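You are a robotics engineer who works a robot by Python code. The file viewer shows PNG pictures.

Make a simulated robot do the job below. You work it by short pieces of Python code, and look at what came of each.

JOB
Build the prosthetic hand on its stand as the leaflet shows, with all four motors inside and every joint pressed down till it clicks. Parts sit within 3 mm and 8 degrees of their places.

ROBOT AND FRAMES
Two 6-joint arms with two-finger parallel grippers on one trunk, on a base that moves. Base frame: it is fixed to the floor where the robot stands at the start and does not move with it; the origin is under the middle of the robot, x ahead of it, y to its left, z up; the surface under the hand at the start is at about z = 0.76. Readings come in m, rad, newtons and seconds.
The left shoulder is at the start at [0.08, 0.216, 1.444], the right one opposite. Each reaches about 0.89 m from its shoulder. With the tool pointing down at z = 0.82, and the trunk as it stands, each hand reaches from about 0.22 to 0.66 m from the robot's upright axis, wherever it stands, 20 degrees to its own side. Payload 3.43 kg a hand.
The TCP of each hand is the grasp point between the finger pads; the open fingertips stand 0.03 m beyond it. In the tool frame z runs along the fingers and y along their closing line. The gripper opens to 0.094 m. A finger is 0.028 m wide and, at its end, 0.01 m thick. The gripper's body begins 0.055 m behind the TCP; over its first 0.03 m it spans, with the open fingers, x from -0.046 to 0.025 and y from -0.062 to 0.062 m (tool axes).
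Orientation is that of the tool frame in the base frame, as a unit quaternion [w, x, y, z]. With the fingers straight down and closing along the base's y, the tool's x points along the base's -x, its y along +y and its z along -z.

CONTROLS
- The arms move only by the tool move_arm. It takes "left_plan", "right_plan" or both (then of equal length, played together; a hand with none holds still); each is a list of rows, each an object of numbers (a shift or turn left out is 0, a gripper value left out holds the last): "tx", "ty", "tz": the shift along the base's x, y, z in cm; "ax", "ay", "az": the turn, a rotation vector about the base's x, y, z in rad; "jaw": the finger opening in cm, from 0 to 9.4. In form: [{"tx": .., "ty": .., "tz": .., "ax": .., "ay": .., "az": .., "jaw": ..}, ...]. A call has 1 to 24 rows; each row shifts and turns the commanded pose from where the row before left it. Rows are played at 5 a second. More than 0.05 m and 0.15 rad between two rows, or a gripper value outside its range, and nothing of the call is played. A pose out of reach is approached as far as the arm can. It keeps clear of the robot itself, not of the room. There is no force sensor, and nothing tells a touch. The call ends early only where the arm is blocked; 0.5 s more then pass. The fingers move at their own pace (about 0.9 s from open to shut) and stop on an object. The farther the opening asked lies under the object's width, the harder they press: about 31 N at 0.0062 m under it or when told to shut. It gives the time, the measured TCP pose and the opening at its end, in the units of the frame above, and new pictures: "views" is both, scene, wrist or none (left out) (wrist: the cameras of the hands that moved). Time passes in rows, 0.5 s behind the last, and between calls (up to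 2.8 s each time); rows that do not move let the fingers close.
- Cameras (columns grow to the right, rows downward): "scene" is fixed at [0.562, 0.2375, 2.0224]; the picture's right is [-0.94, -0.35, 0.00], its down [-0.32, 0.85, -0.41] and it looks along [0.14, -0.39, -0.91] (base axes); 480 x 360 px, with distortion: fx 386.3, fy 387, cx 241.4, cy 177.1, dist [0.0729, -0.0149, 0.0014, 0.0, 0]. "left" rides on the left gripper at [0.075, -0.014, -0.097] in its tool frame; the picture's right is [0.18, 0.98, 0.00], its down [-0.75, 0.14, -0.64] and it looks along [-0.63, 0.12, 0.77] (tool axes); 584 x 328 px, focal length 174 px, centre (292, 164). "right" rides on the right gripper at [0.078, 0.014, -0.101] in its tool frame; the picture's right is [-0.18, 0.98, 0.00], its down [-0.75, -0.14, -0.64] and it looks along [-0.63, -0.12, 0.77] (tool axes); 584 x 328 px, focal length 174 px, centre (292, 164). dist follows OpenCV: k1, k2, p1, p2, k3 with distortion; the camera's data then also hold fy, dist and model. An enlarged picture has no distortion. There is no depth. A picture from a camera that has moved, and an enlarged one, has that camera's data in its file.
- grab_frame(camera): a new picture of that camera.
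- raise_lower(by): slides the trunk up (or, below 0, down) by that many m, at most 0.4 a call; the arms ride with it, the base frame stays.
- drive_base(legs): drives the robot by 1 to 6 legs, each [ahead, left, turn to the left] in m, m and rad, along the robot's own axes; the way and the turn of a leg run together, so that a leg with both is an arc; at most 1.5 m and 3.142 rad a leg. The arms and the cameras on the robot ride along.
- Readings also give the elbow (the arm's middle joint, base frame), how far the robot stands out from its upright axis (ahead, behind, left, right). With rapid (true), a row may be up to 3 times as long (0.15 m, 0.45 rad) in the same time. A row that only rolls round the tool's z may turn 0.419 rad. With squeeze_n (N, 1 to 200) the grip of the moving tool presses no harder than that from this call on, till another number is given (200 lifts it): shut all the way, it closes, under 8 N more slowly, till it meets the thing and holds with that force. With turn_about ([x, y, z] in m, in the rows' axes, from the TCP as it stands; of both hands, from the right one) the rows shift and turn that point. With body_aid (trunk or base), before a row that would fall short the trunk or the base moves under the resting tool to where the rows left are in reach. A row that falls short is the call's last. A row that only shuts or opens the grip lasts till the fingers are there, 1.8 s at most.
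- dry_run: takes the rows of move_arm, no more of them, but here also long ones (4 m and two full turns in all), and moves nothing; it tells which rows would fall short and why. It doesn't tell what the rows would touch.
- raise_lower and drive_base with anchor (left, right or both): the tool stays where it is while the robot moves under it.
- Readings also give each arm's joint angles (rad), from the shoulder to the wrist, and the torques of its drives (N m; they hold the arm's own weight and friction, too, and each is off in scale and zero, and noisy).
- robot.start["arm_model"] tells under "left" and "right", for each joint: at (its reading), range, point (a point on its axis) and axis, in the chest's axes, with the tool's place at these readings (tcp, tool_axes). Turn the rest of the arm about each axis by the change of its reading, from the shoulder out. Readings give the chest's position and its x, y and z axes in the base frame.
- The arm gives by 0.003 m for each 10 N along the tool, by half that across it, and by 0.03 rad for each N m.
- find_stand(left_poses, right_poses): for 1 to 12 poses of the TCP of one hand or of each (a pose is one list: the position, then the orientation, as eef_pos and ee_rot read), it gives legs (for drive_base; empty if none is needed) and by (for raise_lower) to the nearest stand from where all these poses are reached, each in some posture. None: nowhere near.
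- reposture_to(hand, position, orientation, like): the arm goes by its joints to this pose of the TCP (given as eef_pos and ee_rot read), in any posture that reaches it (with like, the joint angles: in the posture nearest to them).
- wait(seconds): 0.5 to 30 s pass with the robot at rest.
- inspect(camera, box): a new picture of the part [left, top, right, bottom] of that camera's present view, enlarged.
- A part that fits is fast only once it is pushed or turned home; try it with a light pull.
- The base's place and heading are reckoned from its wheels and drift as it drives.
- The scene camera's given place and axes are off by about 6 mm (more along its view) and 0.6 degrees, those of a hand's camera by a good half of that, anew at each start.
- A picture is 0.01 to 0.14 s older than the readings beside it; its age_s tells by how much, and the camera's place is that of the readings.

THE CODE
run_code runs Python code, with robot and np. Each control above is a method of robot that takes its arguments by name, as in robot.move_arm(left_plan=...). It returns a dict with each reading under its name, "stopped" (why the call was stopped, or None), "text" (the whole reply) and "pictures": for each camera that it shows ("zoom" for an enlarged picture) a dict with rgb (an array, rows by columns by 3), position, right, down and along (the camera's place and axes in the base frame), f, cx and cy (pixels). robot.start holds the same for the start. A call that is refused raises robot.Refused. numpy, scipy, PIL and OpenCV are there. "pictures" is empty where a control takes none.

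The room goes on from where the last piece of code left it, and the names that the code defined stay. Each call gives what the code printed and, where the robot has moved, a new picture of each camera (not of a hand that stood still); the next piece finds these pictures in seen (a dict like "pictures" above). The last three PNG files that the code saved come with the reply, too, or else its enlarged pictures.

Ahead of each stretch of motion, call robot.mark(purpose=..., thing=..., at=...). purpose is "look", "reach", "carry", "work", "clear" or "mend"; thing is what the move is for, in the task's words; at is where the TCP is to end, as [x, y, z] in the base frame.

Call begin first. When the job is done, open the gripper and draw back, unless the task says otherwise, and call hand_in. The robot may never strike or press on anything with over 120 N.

Request:
begin()

```text
The code runs in /workdir/runs/start0.
t: 0.0
left_eef_pos: [0.5263, 0.1243, 0.9957]
left_ee_rot: [0.0, -0.001, 1.0, 0.0]
left_opening: 0.0941
left_joint angles: [-0.201, 0.316, 0.0, 1.658, 0.0, -1.974, 0.201]
left_joint torques: [-0.21, 11.83, -0.5, 9.87, -0.14, -0.04, -0.02]
left_elbow: [0.2249, 0.1837, 1.1092]
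right_eef_pos: [0.5255, -0.3365, 0.9955]
right_ee_rot: [0.001, 0.0, 1.0, 0.0]
right_opening: 0.0941
right_joint angles: [0.264, 0.333, 0.0, 1.63, 0.0, -1.965, -0.264]
right_joint torques: [0.05, 12.71, -0.41, 7.12, -0.03, -0.11, 0.06]
right_elbow: [0.2286, -0.2548, 1.1127]
trunk travel left (down, up): [-0.775, 0.065]
robot x, y, heading: [-0.0006, 0.0, 0.002]
stands out: [0.573, 0.386, 0.354, 0.398]
chest position: [0.0, 0.0007, 1.4425]
chest axes: [[1.0, 0.0, -0.0002], [0.0, 1.0, 0.0], [0.0002, 0.0, 1.0]]
at 0 s; pictures: scene, right, left
```

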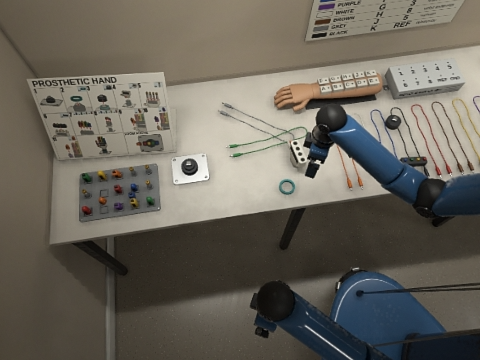

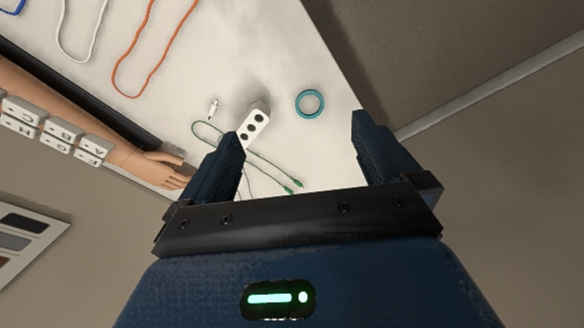

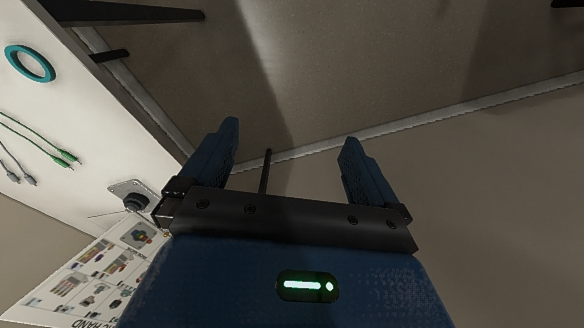

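```python
from PIL import Image
import json
print({k:v for k,v in robot.start.items() if k not in('pictures','text')})
def save(p,name,scale=1):
    im=Image.fromarray(np.asarray(p['rgb']).astype('uint8'))
    if scale!=1: im=im.resize((int(im.width*scale),int(im.height*scale)),Image.LANCZOS)
    im.save(name)
r=robot.inspect(camera='scene',box=[20,65,180,170])
z=r['pictures']['zoom']; print({k:v for k,v in z.items() if k!='rgb'}, z['rgb'].shape)
save(z,'a.png')
r=robot.inspect(camera='scene',box=[70,140,230,230])
z=r['pictures']['zoom']
save(z,'b.png')
r=robot.inspect(camera='scene',box=[250,110,370,200])
z=r['pictures']['zoom']
save(z,'c.png')
```

```text
{'stopped': None, 't': 0.0, 'left_eef_pos': [0.5263, 0.1243, 0.9957], 'left_ee_rot': [0.0, -0.001, 1.0, 0.0], 'left_opening': 0.0941, 'left_joint angles': [-0.201, 0.316, 0.0, 1.658, 0.0, -1.974, 0.201], 'left_joint torques': [-0.21, 11.83, -0.5, 9.87, -0.14, -0.04, -0.02], 'left_elbow': [0.2249, 0.1837, 1.1092], 'right_eef_pos': [0.5255, -0.3365, 0.9955], 'right_ee_rot': [0.001, 0.0, 1.0, 0.0], 'right_opening': 0.0941, 'right_joint angles': [0.264, 0.333, 0.0, 1.63, 0.0, -1.965, -0.264], 'right_joint torques': [0.05, 12.71, -0.41, 7.12, -0.03, -0.11, 0.06], 'right_elbow': [0.2286, -0.2548, 1.1127], 'trunk travel left (down, up)': [-0.775, 0.065], 'robot x, y, heading': [-0.0006, 0.0, 0.002], 'stands out': [0.573, 0.386, 0.354, 0.398], 'chest position': [0.0, 0.0007, 1.4425], 'chest axes': [[1.0, 0.0, -0.0002], [0.0, 1.0, 0.0], [0.0002, 0.0, 1.0]], 'arm_model': {'left': {'at': [-0.20124, 0.3159, 0.0, 1.65736, 0.0, -1.97327, 0.20124], 'range': [[-1.8675, 1.8675], [-1.15192, 2.16421], [0.0, 0.0], [0.03491, 2.56563], [-2.86234, 2.86234], [-2.00713, 2.00713], [-3.00197, 3.00197]], 'point': [[0.0796, 0.2157, 0.1021], [0.0797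, 0.2157, 0.0002], [0.1128, 0.2089, -0.1031], [0.2246, 0.1861, -0.3327], [0.3304, 0.1645, -0.3269], [0.525, 0.1248, -0.2423], [0.525, 0.1248, -0.3123]], 'axis': [[-0.0002, 0.0, 1.0], [-0.1999, -0.9798, 0.0], [0.0, 0.0, 0.0], [-0.1999, -0.9798, 0.0], [-0.9014, 0.1839, -0.3921], [-0.1999, -0.9798, -0.0001], [-0.0003, 0.0, 1.0]], 'slides': [False, False, False, False, False, False, False], 'tcp': [0.5251, 0.1248, -0.4473], 'tool_axes': [[-1.0, 0.0, -0.0003], [0.0, 1.0, 0.0], [0.0003, 0.0, -1.0]]}, 'right': {'at': [0.26389, 0.33388, 0.0, 1.63066, -0.00017, -1.96454, -0.26389], 'range': [[-1.8675, 1.8675], [-1.15192, 2.16421], [0.0, 0.0], [0.03491, 2.56563], [-2.86234, 2.86234], [-2.00713, 2.00713], [-3.00197, 3.00197]], 'point': [[0.0796, -0.2156, 0.1021], [0.0797, -0.2156, 0.0002], [0.1141, -0.2249, -0.1025], [0.2282, -0.2557, -0.33], [0.3325, -0.2839, -0.3252], [0.525, -0.3359, -0.2423], [0.525, -0.3359, -0.3123]], 'axis': [[0.0002, 0.0, -1.0], [-0.2609, -0.9654, 0.0], [0.0, 0.0, 0.0], [-0.2609, -0.9654, 0.0], [0.8914, -0.2409, 0.3839], [-0.2609, -0.9654, 0.0001], [0.0003, -0.0001, -1.0]], 'slides': [False, False, False, False, False, False, False], 'tcp': [0.525, -0.3359, -0.4473], 'tool_axes': [[-1.0, 0.0, -0.0003], [0.0, 1.0, -0.0001], [0.0003, -0.0001, -1.0]]}}}
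{'position': array([0.562 , 0.2375, 2.0224]), 'right': array([-0.9374, -0.3482,  0.    ]), 'down': array([-0.3173,  0.8542, -0.412 ]), 'along': array([ 0.1434, -0.3862, -0.9112]), 'f': 1190.1, 'cx': 667.7, 'cy': 361.3, 'age_s': 0.103} (358, 480, 3)
at 0 s; pictures: a.png, b.png, c.png
```

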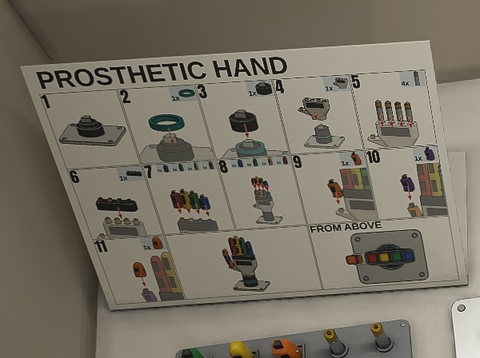

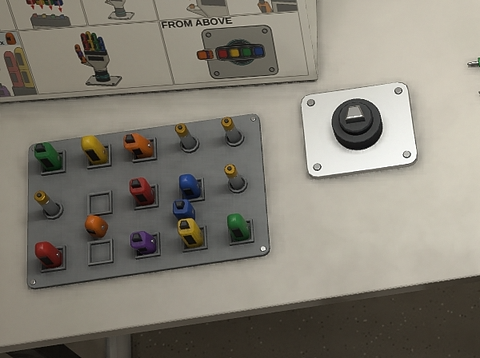

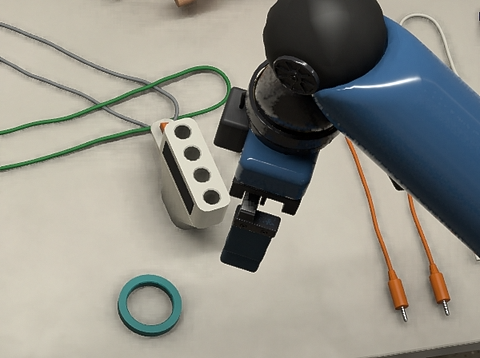

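```python
def zoom(cam,box,name=None,scale=2):
    z=robot.inspect(camera=cam,box=box)['pictures']['zoom']
    if name: save(z,name,scale)
    return z
z1=zoom('scene',[28,80,108,140],'a.png')
z2=zoom('scene',[95,76,175,136],'b.png')
z3=zoom('scene',[45,105,125,165],'c.png')
print(z1['rgb'].shape,z1['f'])
```

```text
(358, 480, 3) 2327.2
at 0 s; pictures: a.png, b.png, c.png
```

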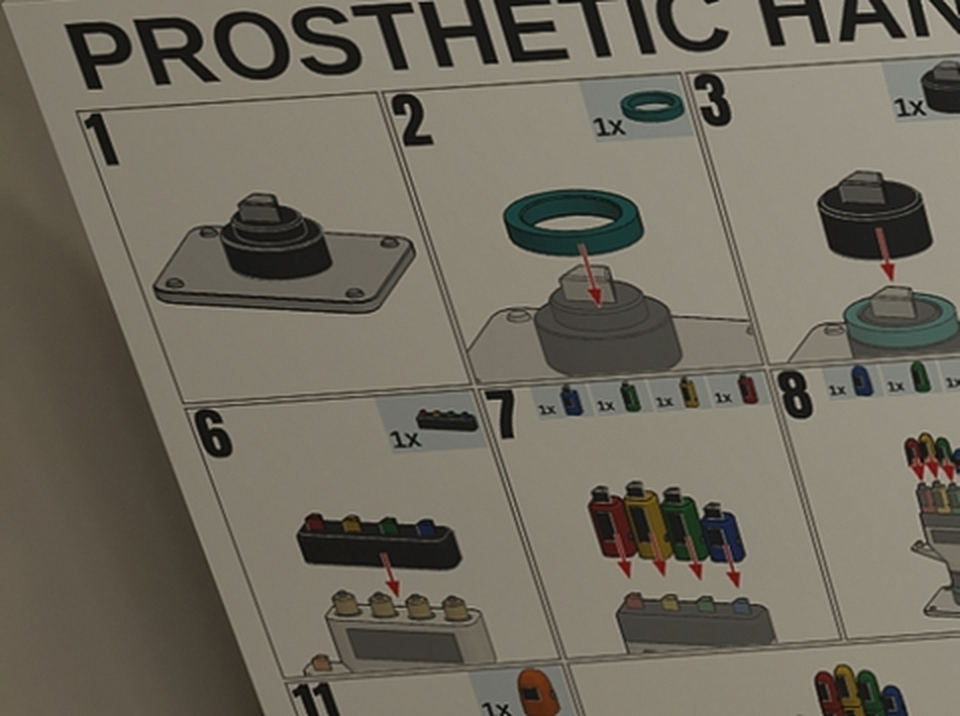

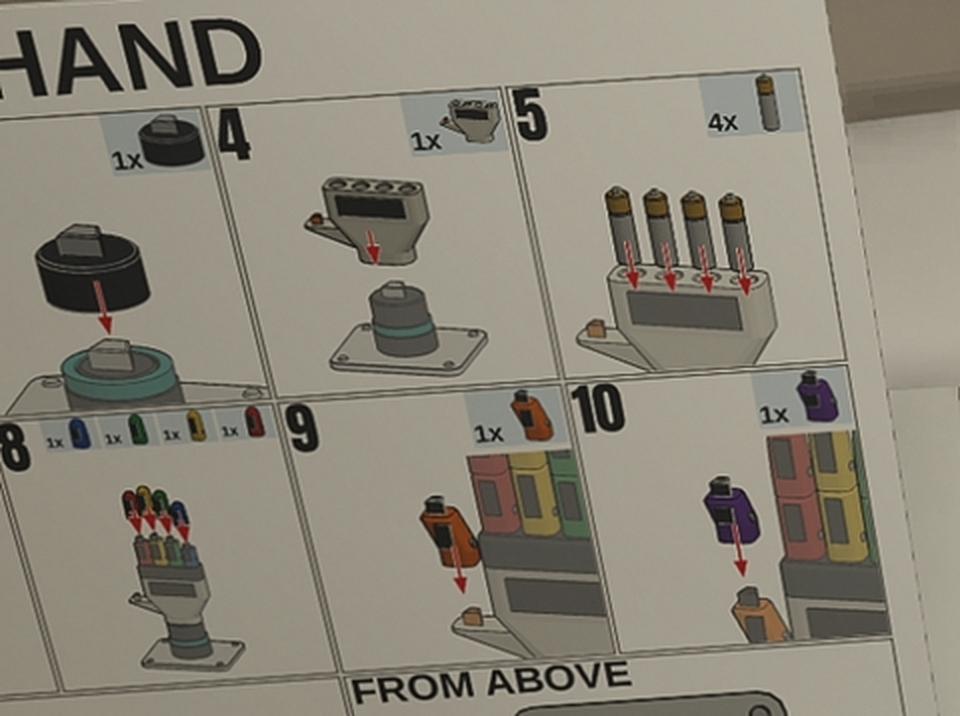

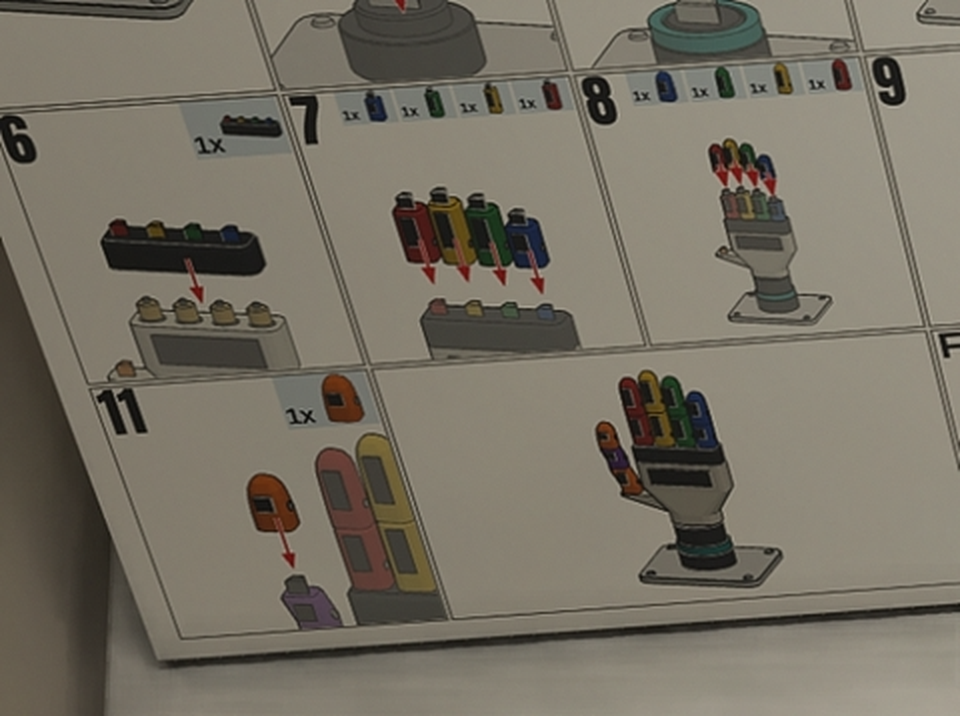

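```python
z1=zoom('scene',[105,110,185,170],'a.png')
z2=zoom('scene',[76,158,164,224],'b.png')
z3=zoom('scene',[360,100,480,190],'c.png')
```

```text
at 0 s; pictures: a.png, b.png, c.png
```

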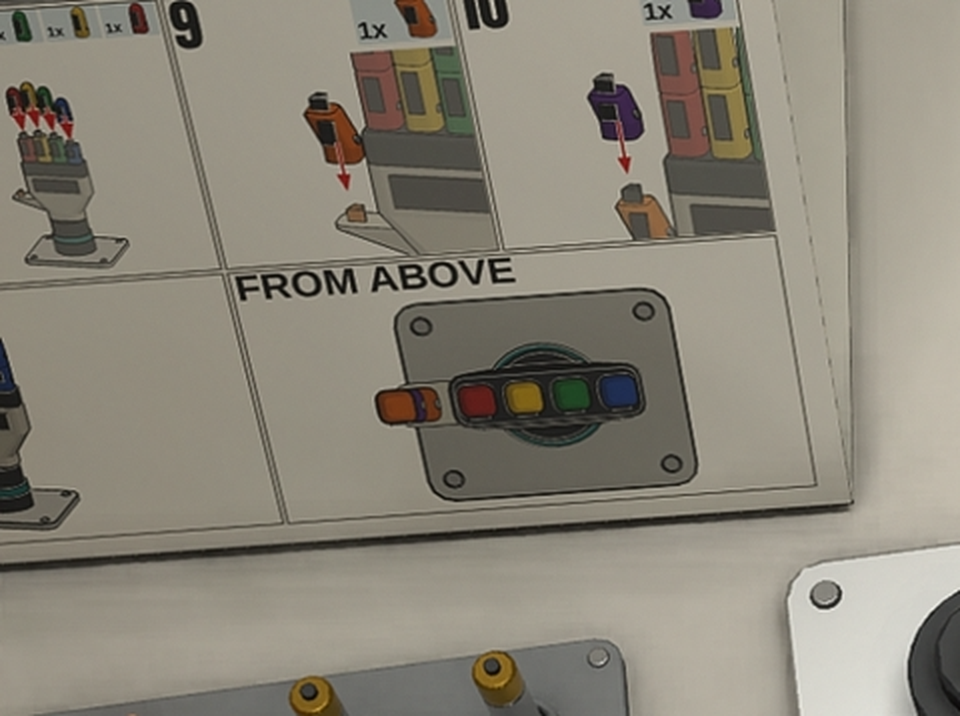

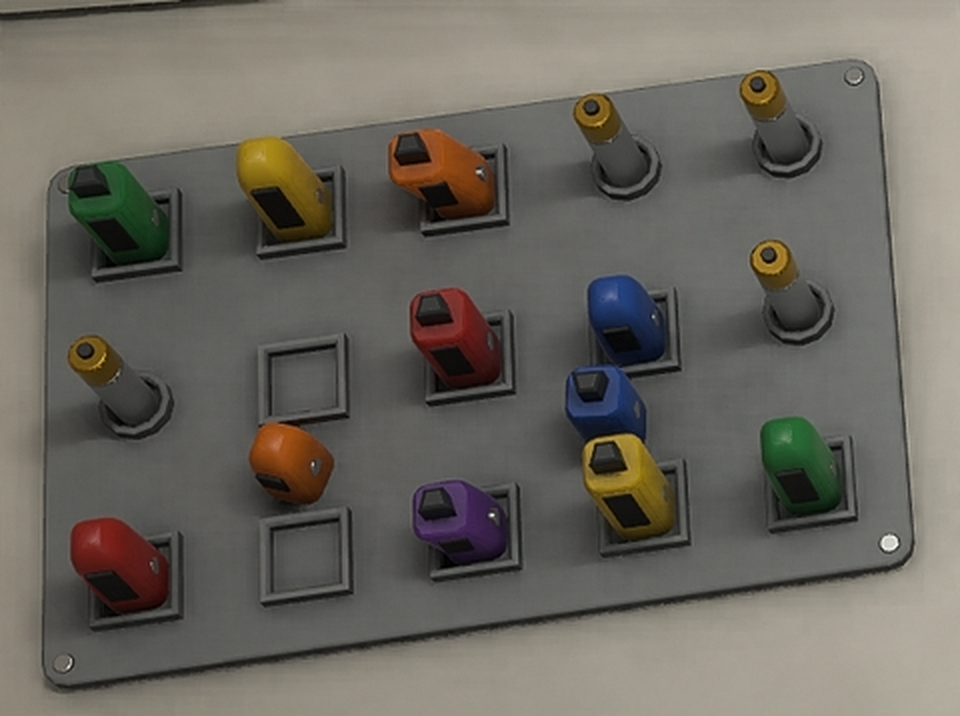

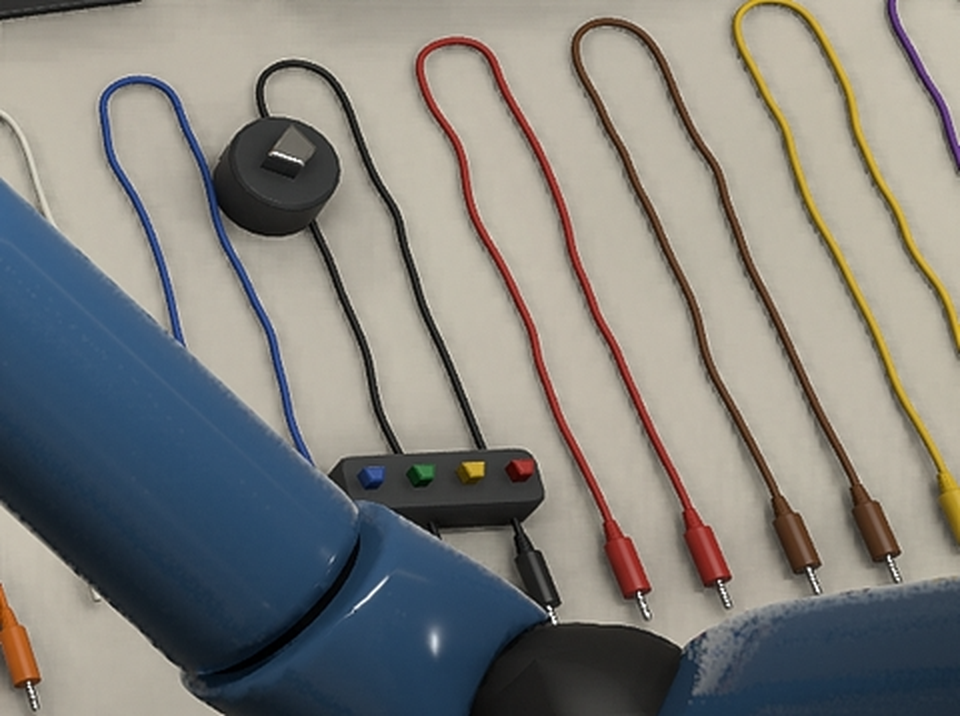

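```python
import cv2
from scipy.spatial.transform import Rotation as Rot
S0=robot.start['pictures']['scene']
print({k:v for k,v in S0.items() if k!='rgb'})
def ray(p,u,v):
    f=p['f']; fy=p.get('fy',f)
    if p.get('dist') is not None and np.any(np.array(p['dist'])!=0):
        K=np.array([[f,0,p['cx']],[0,fy,p['cy']],[0,0,1]])
        x,y=cv2.undistortPoints(np.array([[[u,v]]],float),K,np.array(p['dist'],float))[0,0]
    else:
        x=(u-p['cx'])/f; y=(v-p['cy'])/fy
    d=np.array(p['right'])*x+np.array(p['down'])*y+np.array(p['along'])
    return np.array(p['position'],float),d/np.linalg.norm(d)
def bp(p,u,v,z=0.76):
    o,d=ray(p,u,v); return o+d*(z-o[2])/d[2]
def proj(p,P):
    P=np.atleast_2d(P)-np.array(p['position'])
    X=P@np.array(p['right']);Y=P@np.array(p['down']);Z=P@np.array(p['along'])
    x=X/Z;y=Y/Z
    f=p['f']; fy=p.get('fy',f)
    if p.get('dist') is not None:
        k1,k2,p1,p2,k3=p['dist']; r2=x*x+y*y
        c=1+k1*r2+k2*r2**2+k3*r2**3
        x,y=x*c+2*p1*x*y+p2*(r2+2*x*x), y*c+p1*(r2+2*y*y)+2*p2*x*y
    return np.stack([f*x+p['cx'],fy*y+p['cy']],-1).squeeze()
np.set_printoptions(precision=4,suppress=True,linewidth=160)
for n,(u,v) in dict(stand=(190,170),ring=(287,187),wrist=(393,123),palm=(299,160),bar=(413,162),trayFL=(80,221),trayFR=(161,210),trayBL=(80,173),trayBR=(158,164),tabFL=(50,245),tabF2=(300,208),tabF3=(400,194),tabBL=(55,160),tabB2=(250,75),tabB3=(470,47),leafL=(57,160),leafR=(176,151)).items():
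    print(n,bp(S0,u,v))
save(S0,'a.png',3)
```

```text
{'position': array([0.562 , 0.2375, 2.0224]), 'right': array([-0.9374, -0.3482,  0.    ]), 'down': array([-0.3173,  0.8542, -0.412 ]), 'along': array([ 0.1434, -0.3862, -0.9112]), 'f': 386.3, 'cx': 241.4, 'cy': 177.1, 'fy': 387.0, 'dist': array([ 0.0729, -0.0149,  0.0014,  0.    ,  0.    ]), 'model': 'radial', 'age_s': 0.103}
stand [ 0.9445 -0.2593  0.76  ]
ring [ 0.5959 -0.3178  0.76  ]
wrist [ 0.3014 -0.7077  0.76  ]
palm [ 0.5873 -0.435   0.76  ]
bar [ 0.2022 -0.569   0.76  ]
trayFL [1.2142 0.0434 0.76  ]
trayFR [ 0.9769 -0.0851  0.76  ]
trayBL [ 1.3052 -0.1127  0.76  ]
trayBR [ 1.0626 -0.2411  0.76  ]
tabFL [1.2623 0.1474 0.76  ]
tabF2 [ 0.5303 -0.2585  0.76  ]
tabF3 [ 0.2215 -0.4295  0.76  ]
tabBL [ 1.4138 -0.1275  0.76  ]
tabB2 [ 0.8859 -0.7348  0.76  ]
tabB3 [ 0.0868 -1.1715  0.76  ]
leafL [ 1.4072 -0.1299  0.76  ]
leafR [ 1.0237 -0.3125  0.76  ]
at 0 s; pictures: a.png
```

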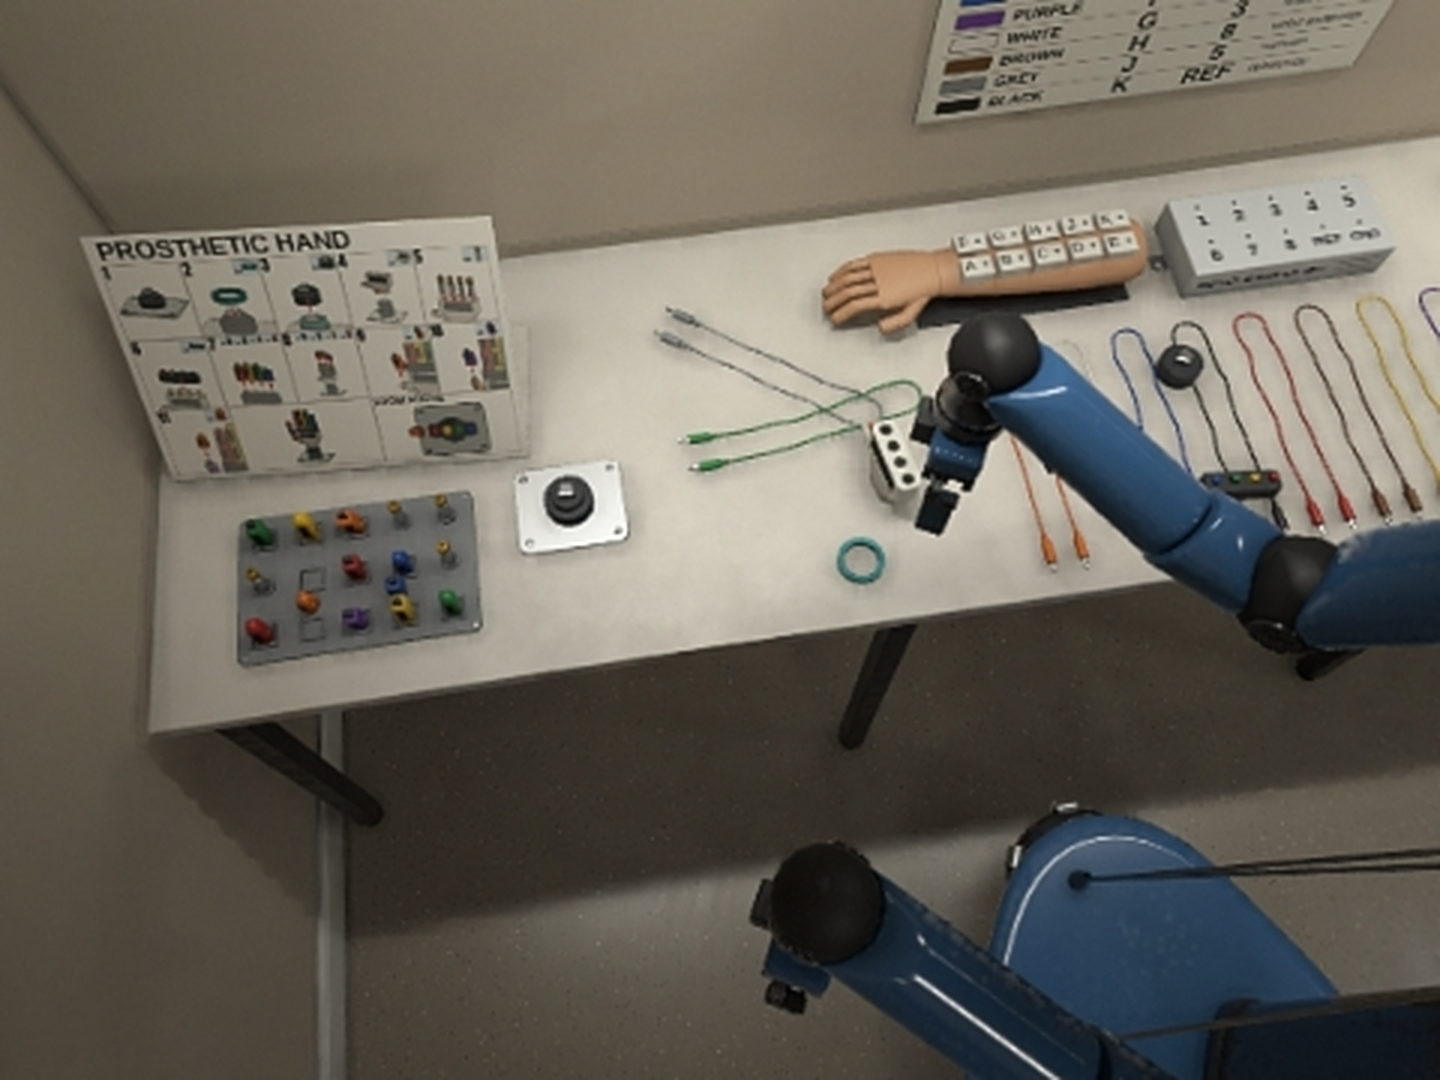

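```python
def crop(z,box,name,scale=4):
    im=Image.fromarray(np.asarray(z['rgb']).astype('uint8')).crop(box)
    im=im.resize((im.width*scale,im.height*scale),Image.BICUBIC); im.save(name)
Zs=zoom('scene',[165,148,215,188],'a.png')
Zw=zoom('scene',[375,107,415,137],'b.png')
Zp=zoom('scene',[275,130,325,200],'c.png')
for z in (Zs,Zw,Zp): print(z['rgb'].shape,z['f'],z['cx'],z['cy'])
```

```text
(358, 480, 3) 3469.5 700.5 260.9
(358, 480, 3) 4648.1 -1585.7 834.5
(358, 480, 3) 1984.3 -60.3 241.0
at 0 s; pictures: a.png, b.png, c.png
```

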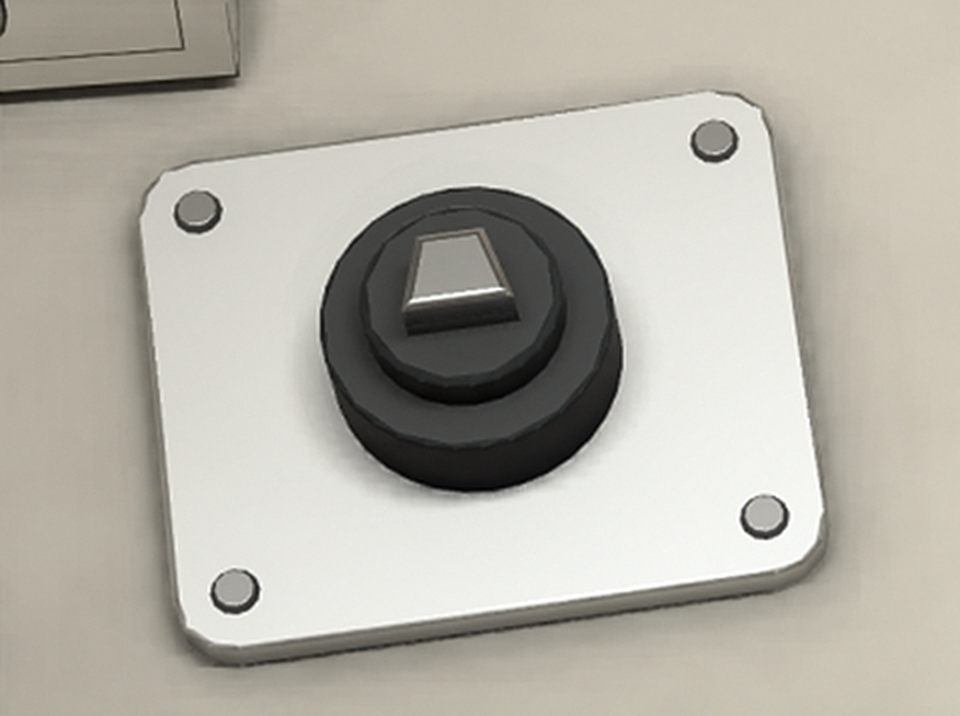

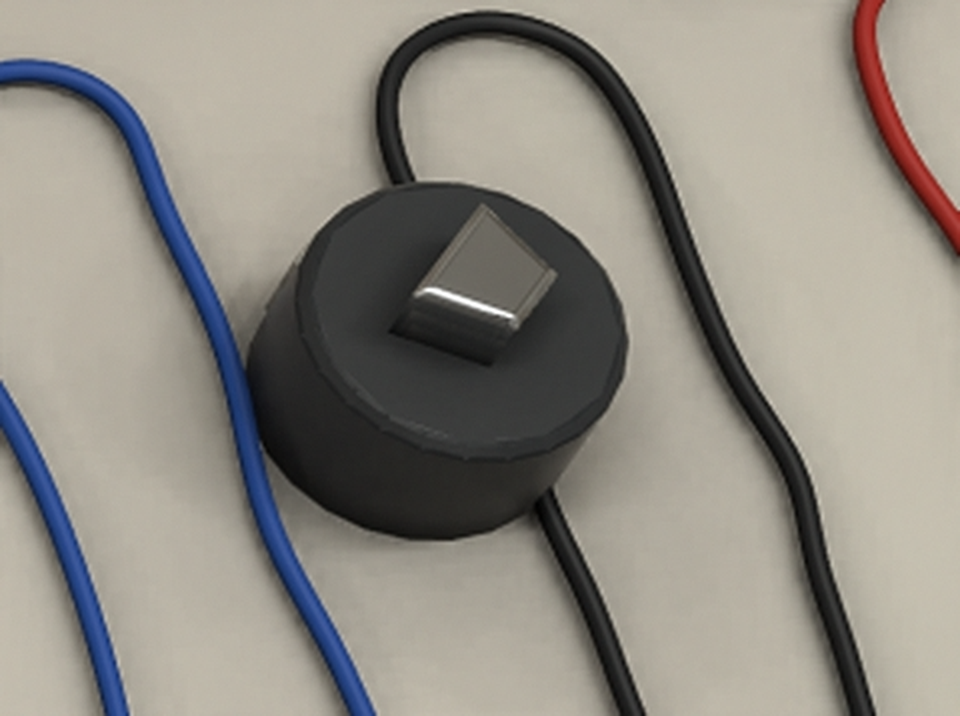

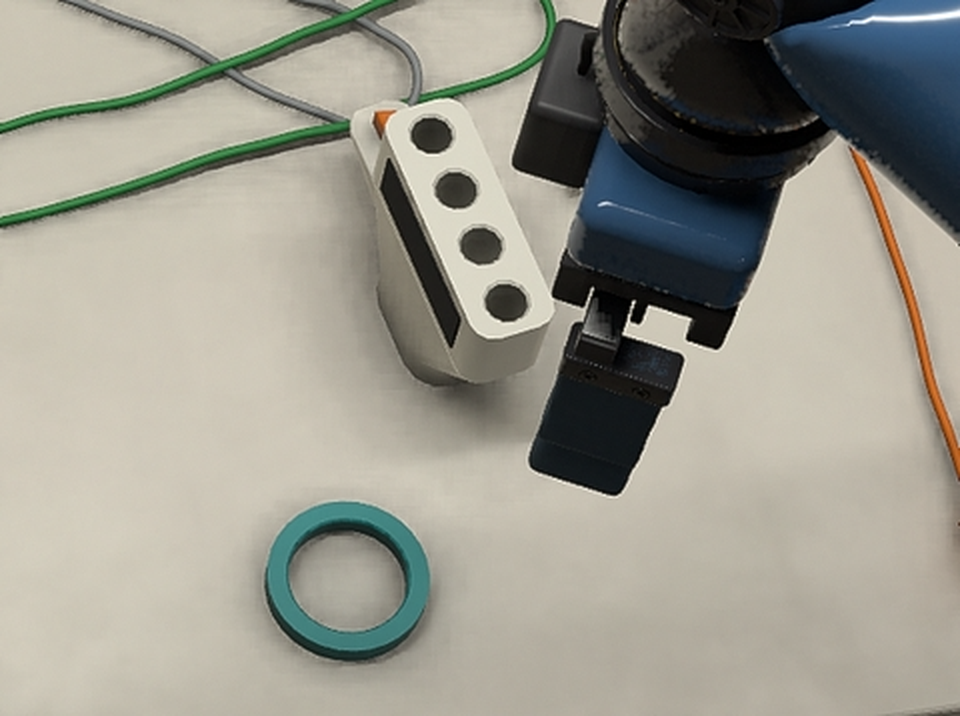

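```python
R0=robot.start['pictures']['right']; L0=robot.start['pictures']['left']
for p in (R0,L0): print({k:v for k,v in p.items() if k!='rgb'})
tcp=np.array(robot.start['right_eef_pos'])
print('tcp',proj(Zp,tcp)*2,'tip',proj(Zp,tcp+[0,0.052,-0.03])*2,'cam',proj(Zp,R0['position'])*2)
Zr1=zoom('right',[215,70,335,160],'a.png')
Zr2=zoom('right',[150,80,450,250],'b.png')
Zl1=zoom('left',[90,160,190,240],'c.png')
for z in (Zr1,Zr2,Zl1): print(z['rgb'].shape,z['f'],z['cx'],z['cy'])
```

```text
{'position': array([ 0.4476, -0.3227,  1.0962]), 'right': array([0.1853, 0.9827, 0.001 ]), 'down': array([ 0.7534, -0.1427,  0.6418]), 'along': array([ 0.6309, -0.1181, -0.7668]), 'f': 174.5, 'cx': 292.0, 'cy': 164.0, 'age_s': 0.047}
{'position': array([0.4516, 0.1112, 1.093 ]), 'right': array([-0.185 ,  0.9827,  0.0001]), 'down': array([0.7541, 0.1419, 0.6413]), 'along': array([ 0.6302,  0.1188, -0.7673]), 'f': 174.5, 'cx': 292.0, 'cy': 164.0, 'age_s': 0.022}
tcp [685.6948 290.3255] tip [618.6731 485.8743] cam [1028.6587  251.5047]
(328, 584, 3) 636.1 354.0 342.6
(328, 584, 3) 336.8 276.6 162.1
(328, 584, 3) 715.6 915.2 16.4
at 0 s; pictures: a.png, b.png, c.png
```

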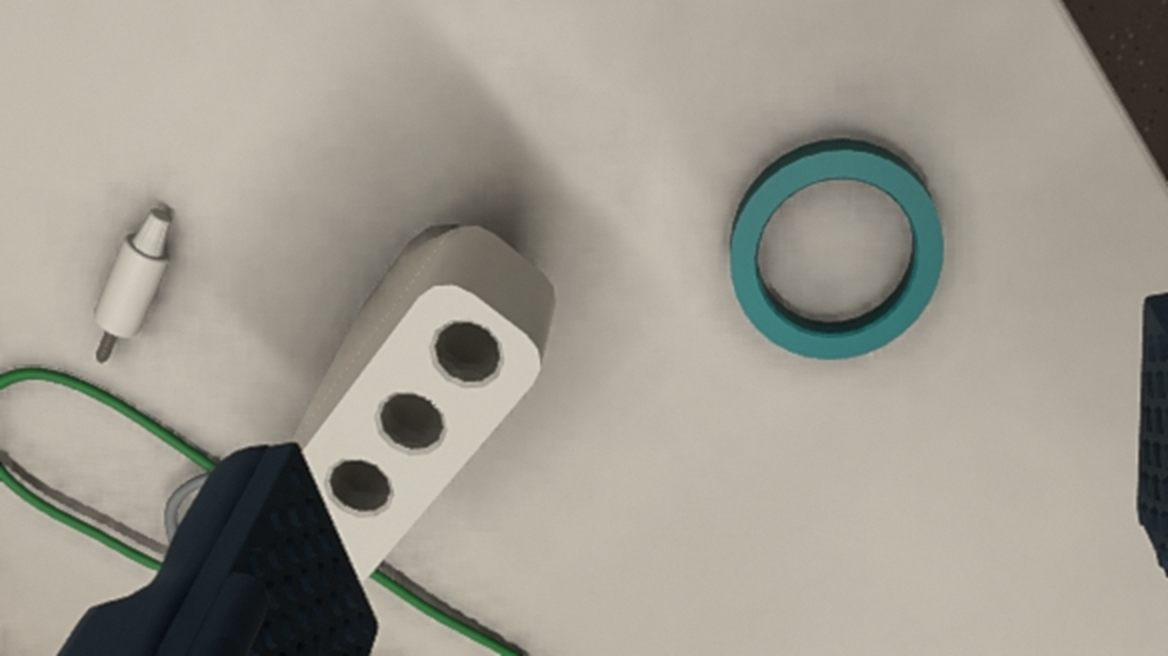

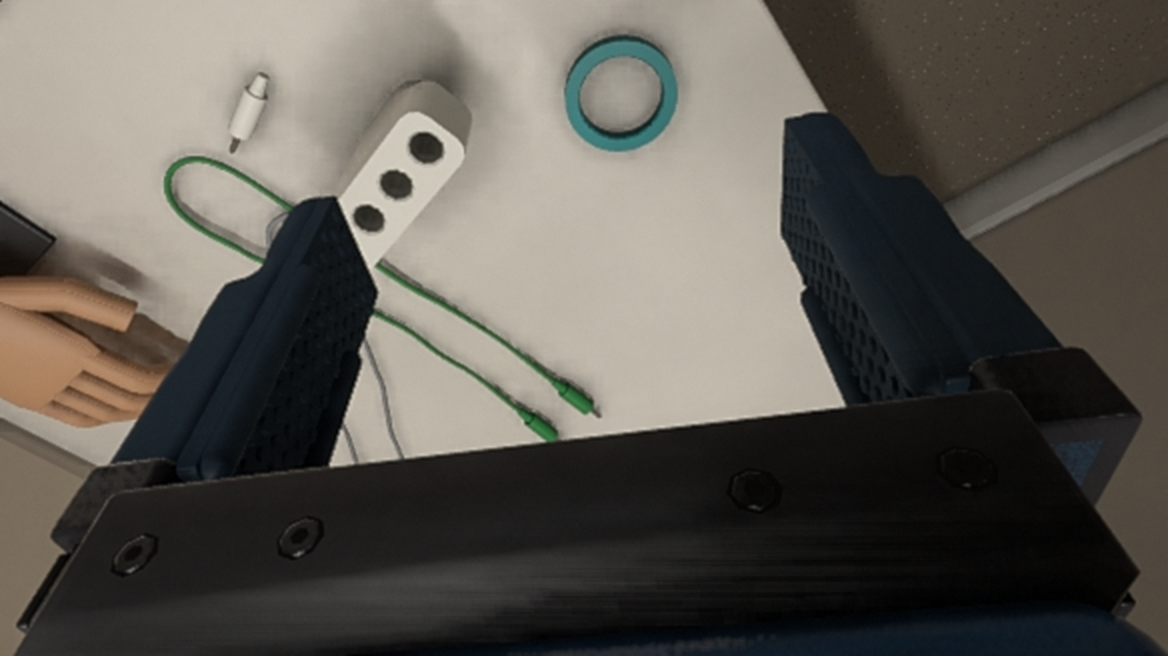

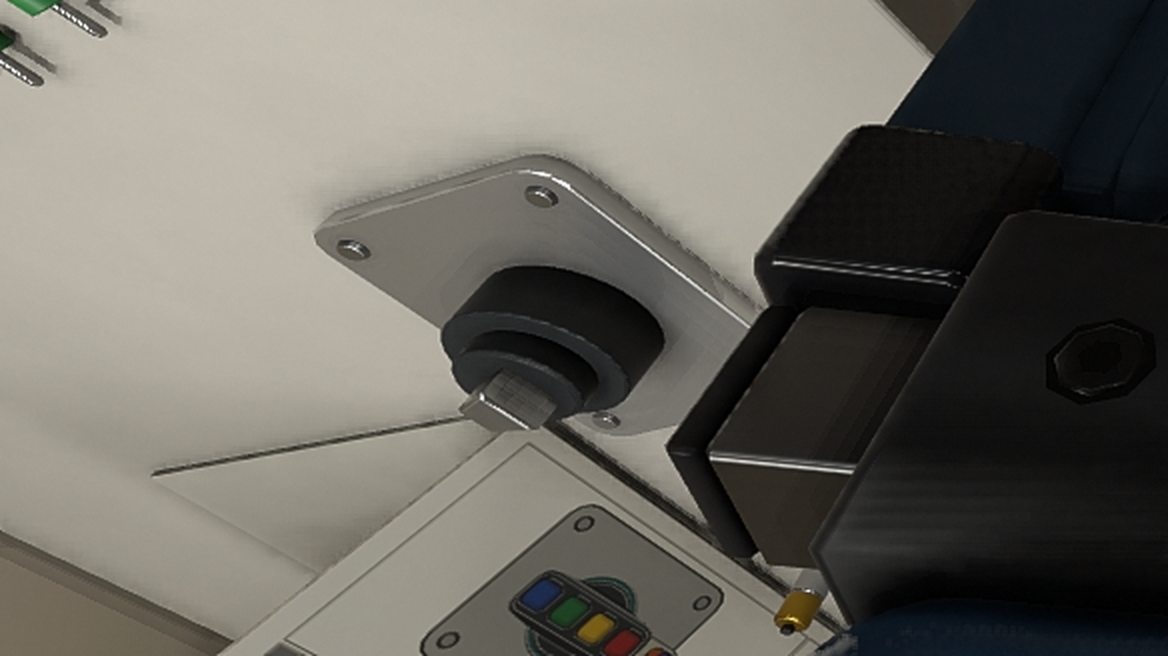

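```python
def tri(obs):
    A=np.zeros((3,3));b=np.zeros(3);rs=[]
    for p,u,v in obs:
        o,d=ray(p,u,v);M=np.eye(3)-np.outer(d,d);A+=M;b+=M@o;rs.append((o,M))
    X=np.linalg.solve(A,b)
    return X,[round(float(np.linalg.norm(M@(X-o)))*1000,1) for o,M in rs]
def h(u,v): return (u/2-0.25,v/2-0.25)
print('ring',tri([(Zp,*h(349,575)),(Zr1,*h(837,254))]))
for a,b in [((506,302),(468,353)),((481,245),(411,423)),((456,189),(360,487))]:
    print('hole',tri([(Zp,*h(*a)),(Zr1,*h(*b))]))
for a,b in [((764,513),(541,195)),((714,138),(352,248)),((197,208),(606,420))]:
    print('screw',tri([(Zs,*h(*a)),(Zl1,*h(*b))]))
sc=[bp(Zs,*h(*a),0.768) for a in [(764,513),(714,138),(197,208),(234,588)]]
print(np.array(sc),np.mean(sc,0))
for i in range(4):
    d=sc[(i+1)%4]-sc[i]; print(np.linalg.norm(d),np.degrees(np.arctan2(d[1],d[0])))
Zl2=zoom('left',[0,35,70,95],'a.png')
Zl3=zoom('left',[105,170,165,230],'b.png')
```

```text
ring (array([ 0.5906, -0.3171,  0.756 ]), [8.0, 8.0])
hole (array([ 0.573 , -0.4089,  0.8105]), [5.3, 5.3])
hole (array([ 0.5883, -0.4289,  0.8084]), [4.4, 4.4])
hole (array([ 0.6035, -0.4481,  0.8073]), [3.7, 3.7])
screw (array([ 0.883 , -0.2571,  0.7529]), [0.9, 0.9])
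screw (array([ 0.9248, -0.3324,  0.753 ]), [0.2, 0.2])
screw (array([ 1.0178, -0.2798,  0.7539]), [0.7, 0.7])
[[ 0.8787 -0.252   0.768 ]
 [ 0.9204 -0.3259  0.768 ]
 [ 1.0124 -0.2747  0.768 ]
 [ 0.9706 -0.2005  0.768 ]] [ 0.9456 -0.2633  0.768 ]
0.08485460743671878 -60.57427496512111
0.10527711937815684 29.09721252374852
0.0851579147451128 119.37826560257632
0.10534635532716105 -150.7376230923878
at 0 s; pictures: a.png, b.png
```

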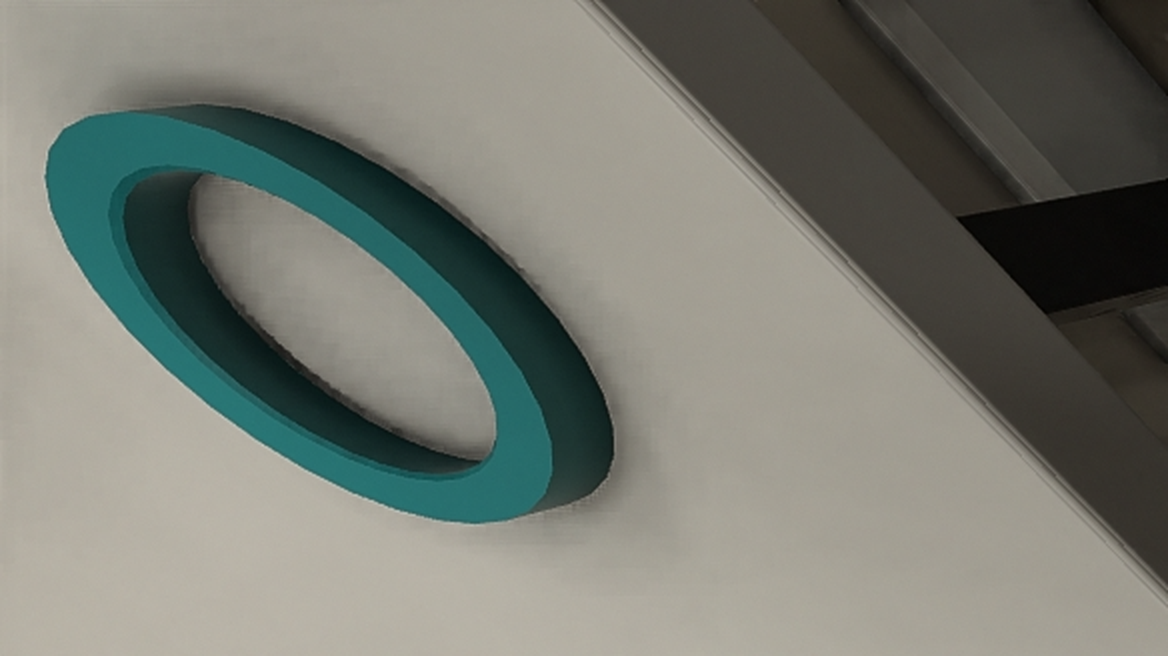

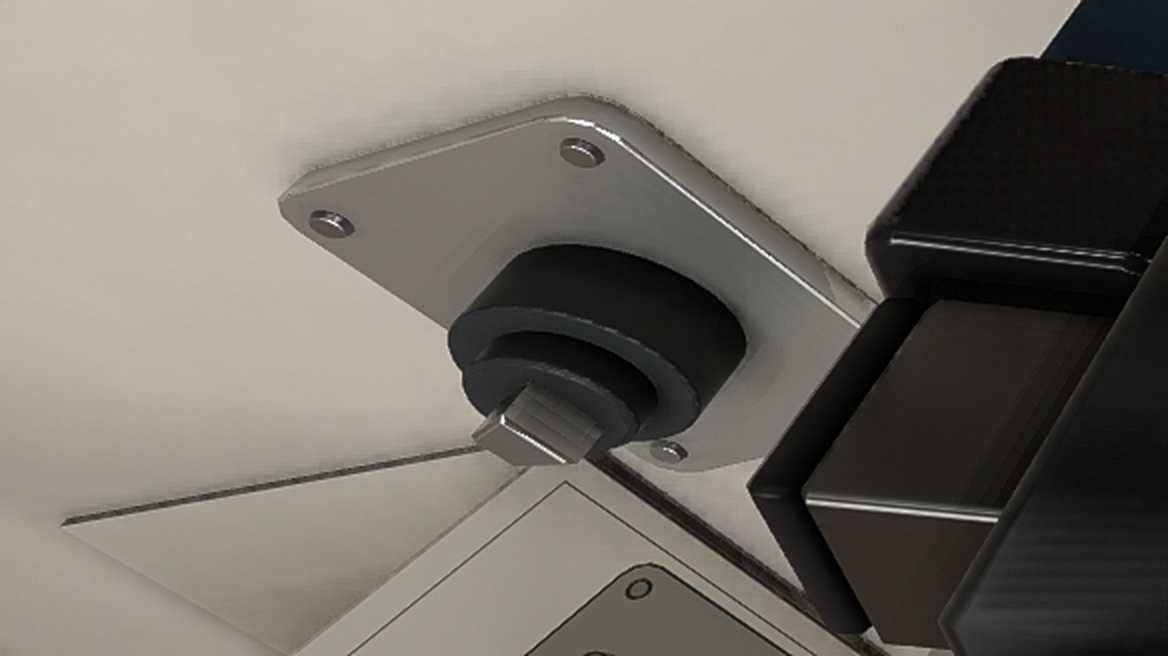

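```python
Zs2=zoom('scene',[210,95,290,165],'a.png')
Zr3=zoom('right',[0,80,190,190],'b.png')
Zl4=zoom('left',[0,130,110,200],'c.png')
```

```text
at 0 s; pictures: a.png, b.png, c.png
```

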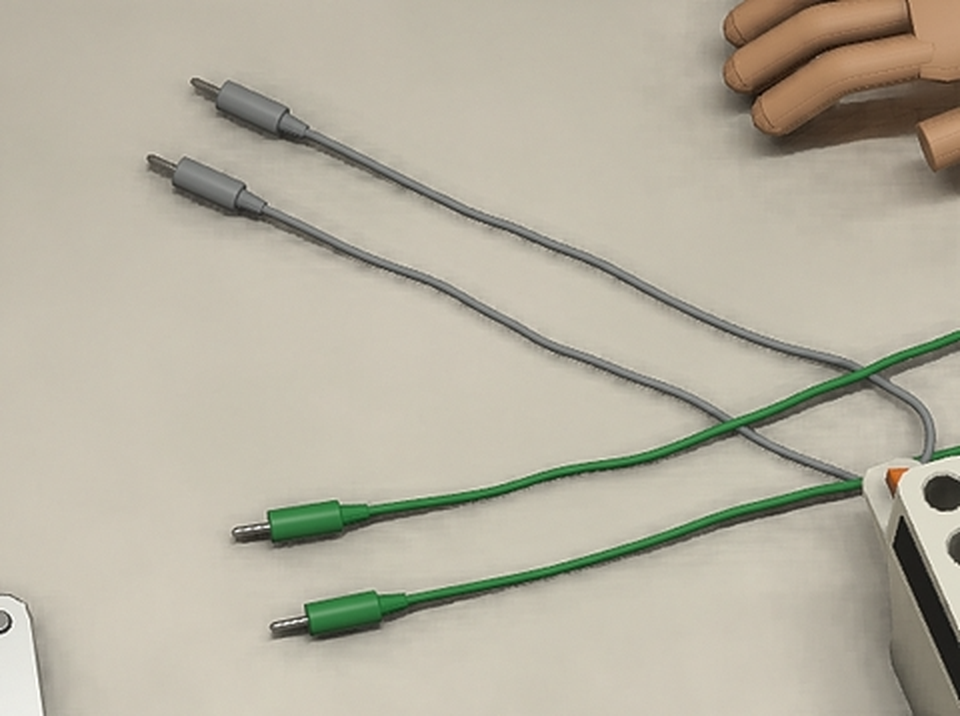

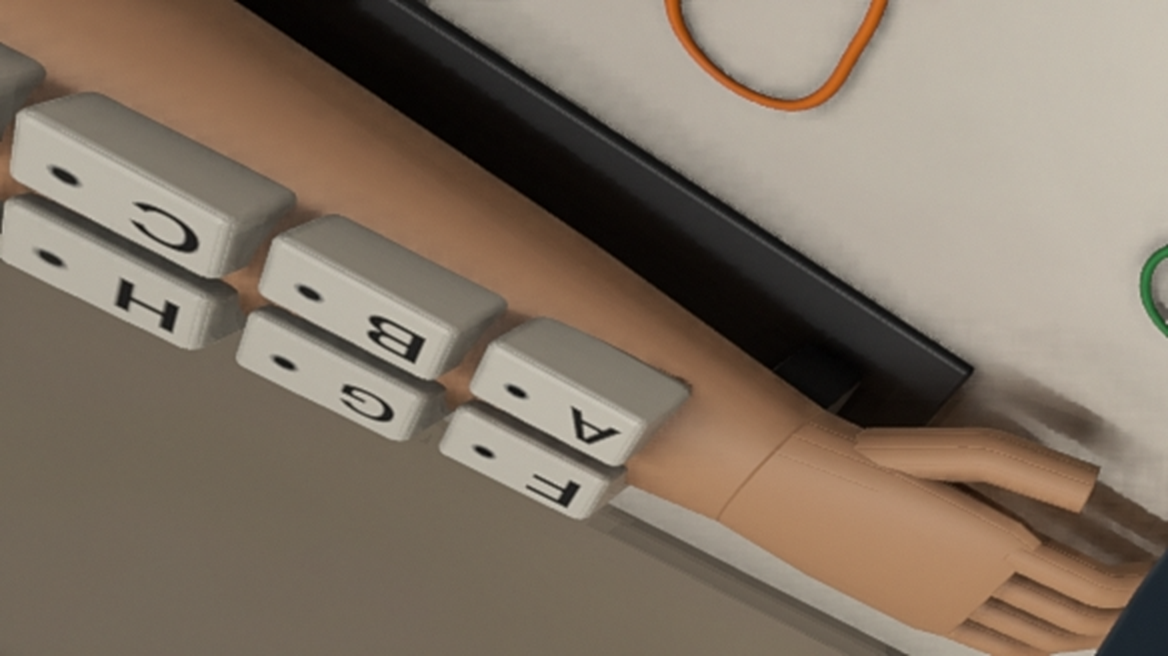

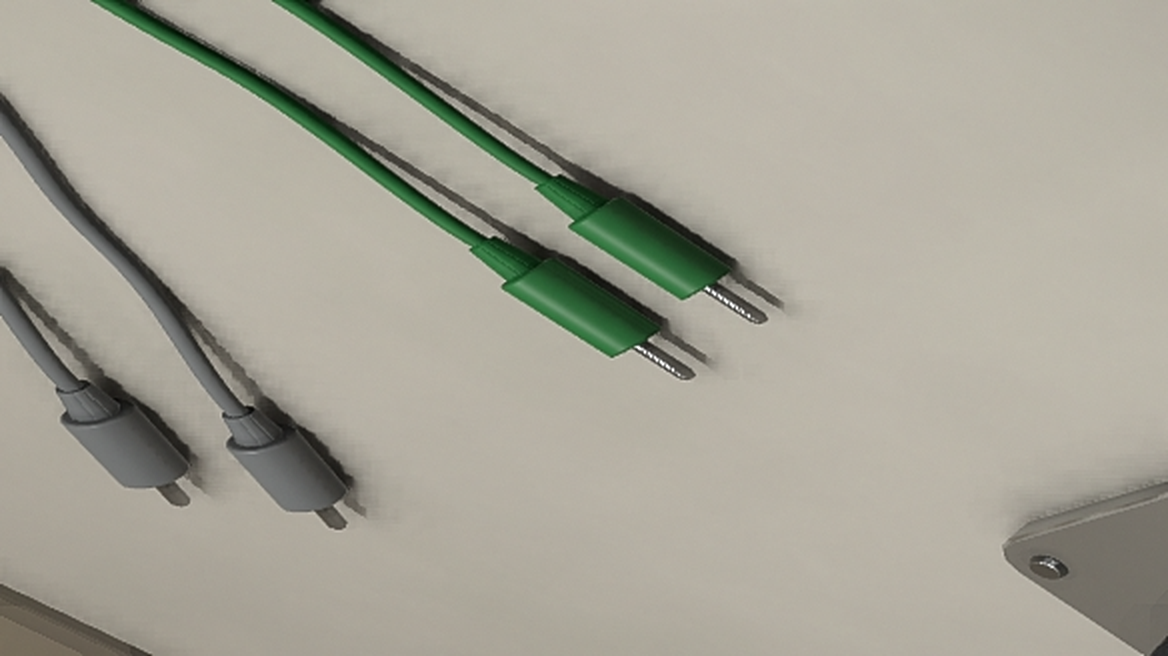

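```python
Zs3=zoom('scene',[305,62,385,112],'a.png')
Zr4=zoom('right',[195,100,395,190],'b.png')
Zl5=zoom('left',[195,105,395,195],'c.png')
```

```text
at 0 s; pictures: a.png, b.png, c.png
```

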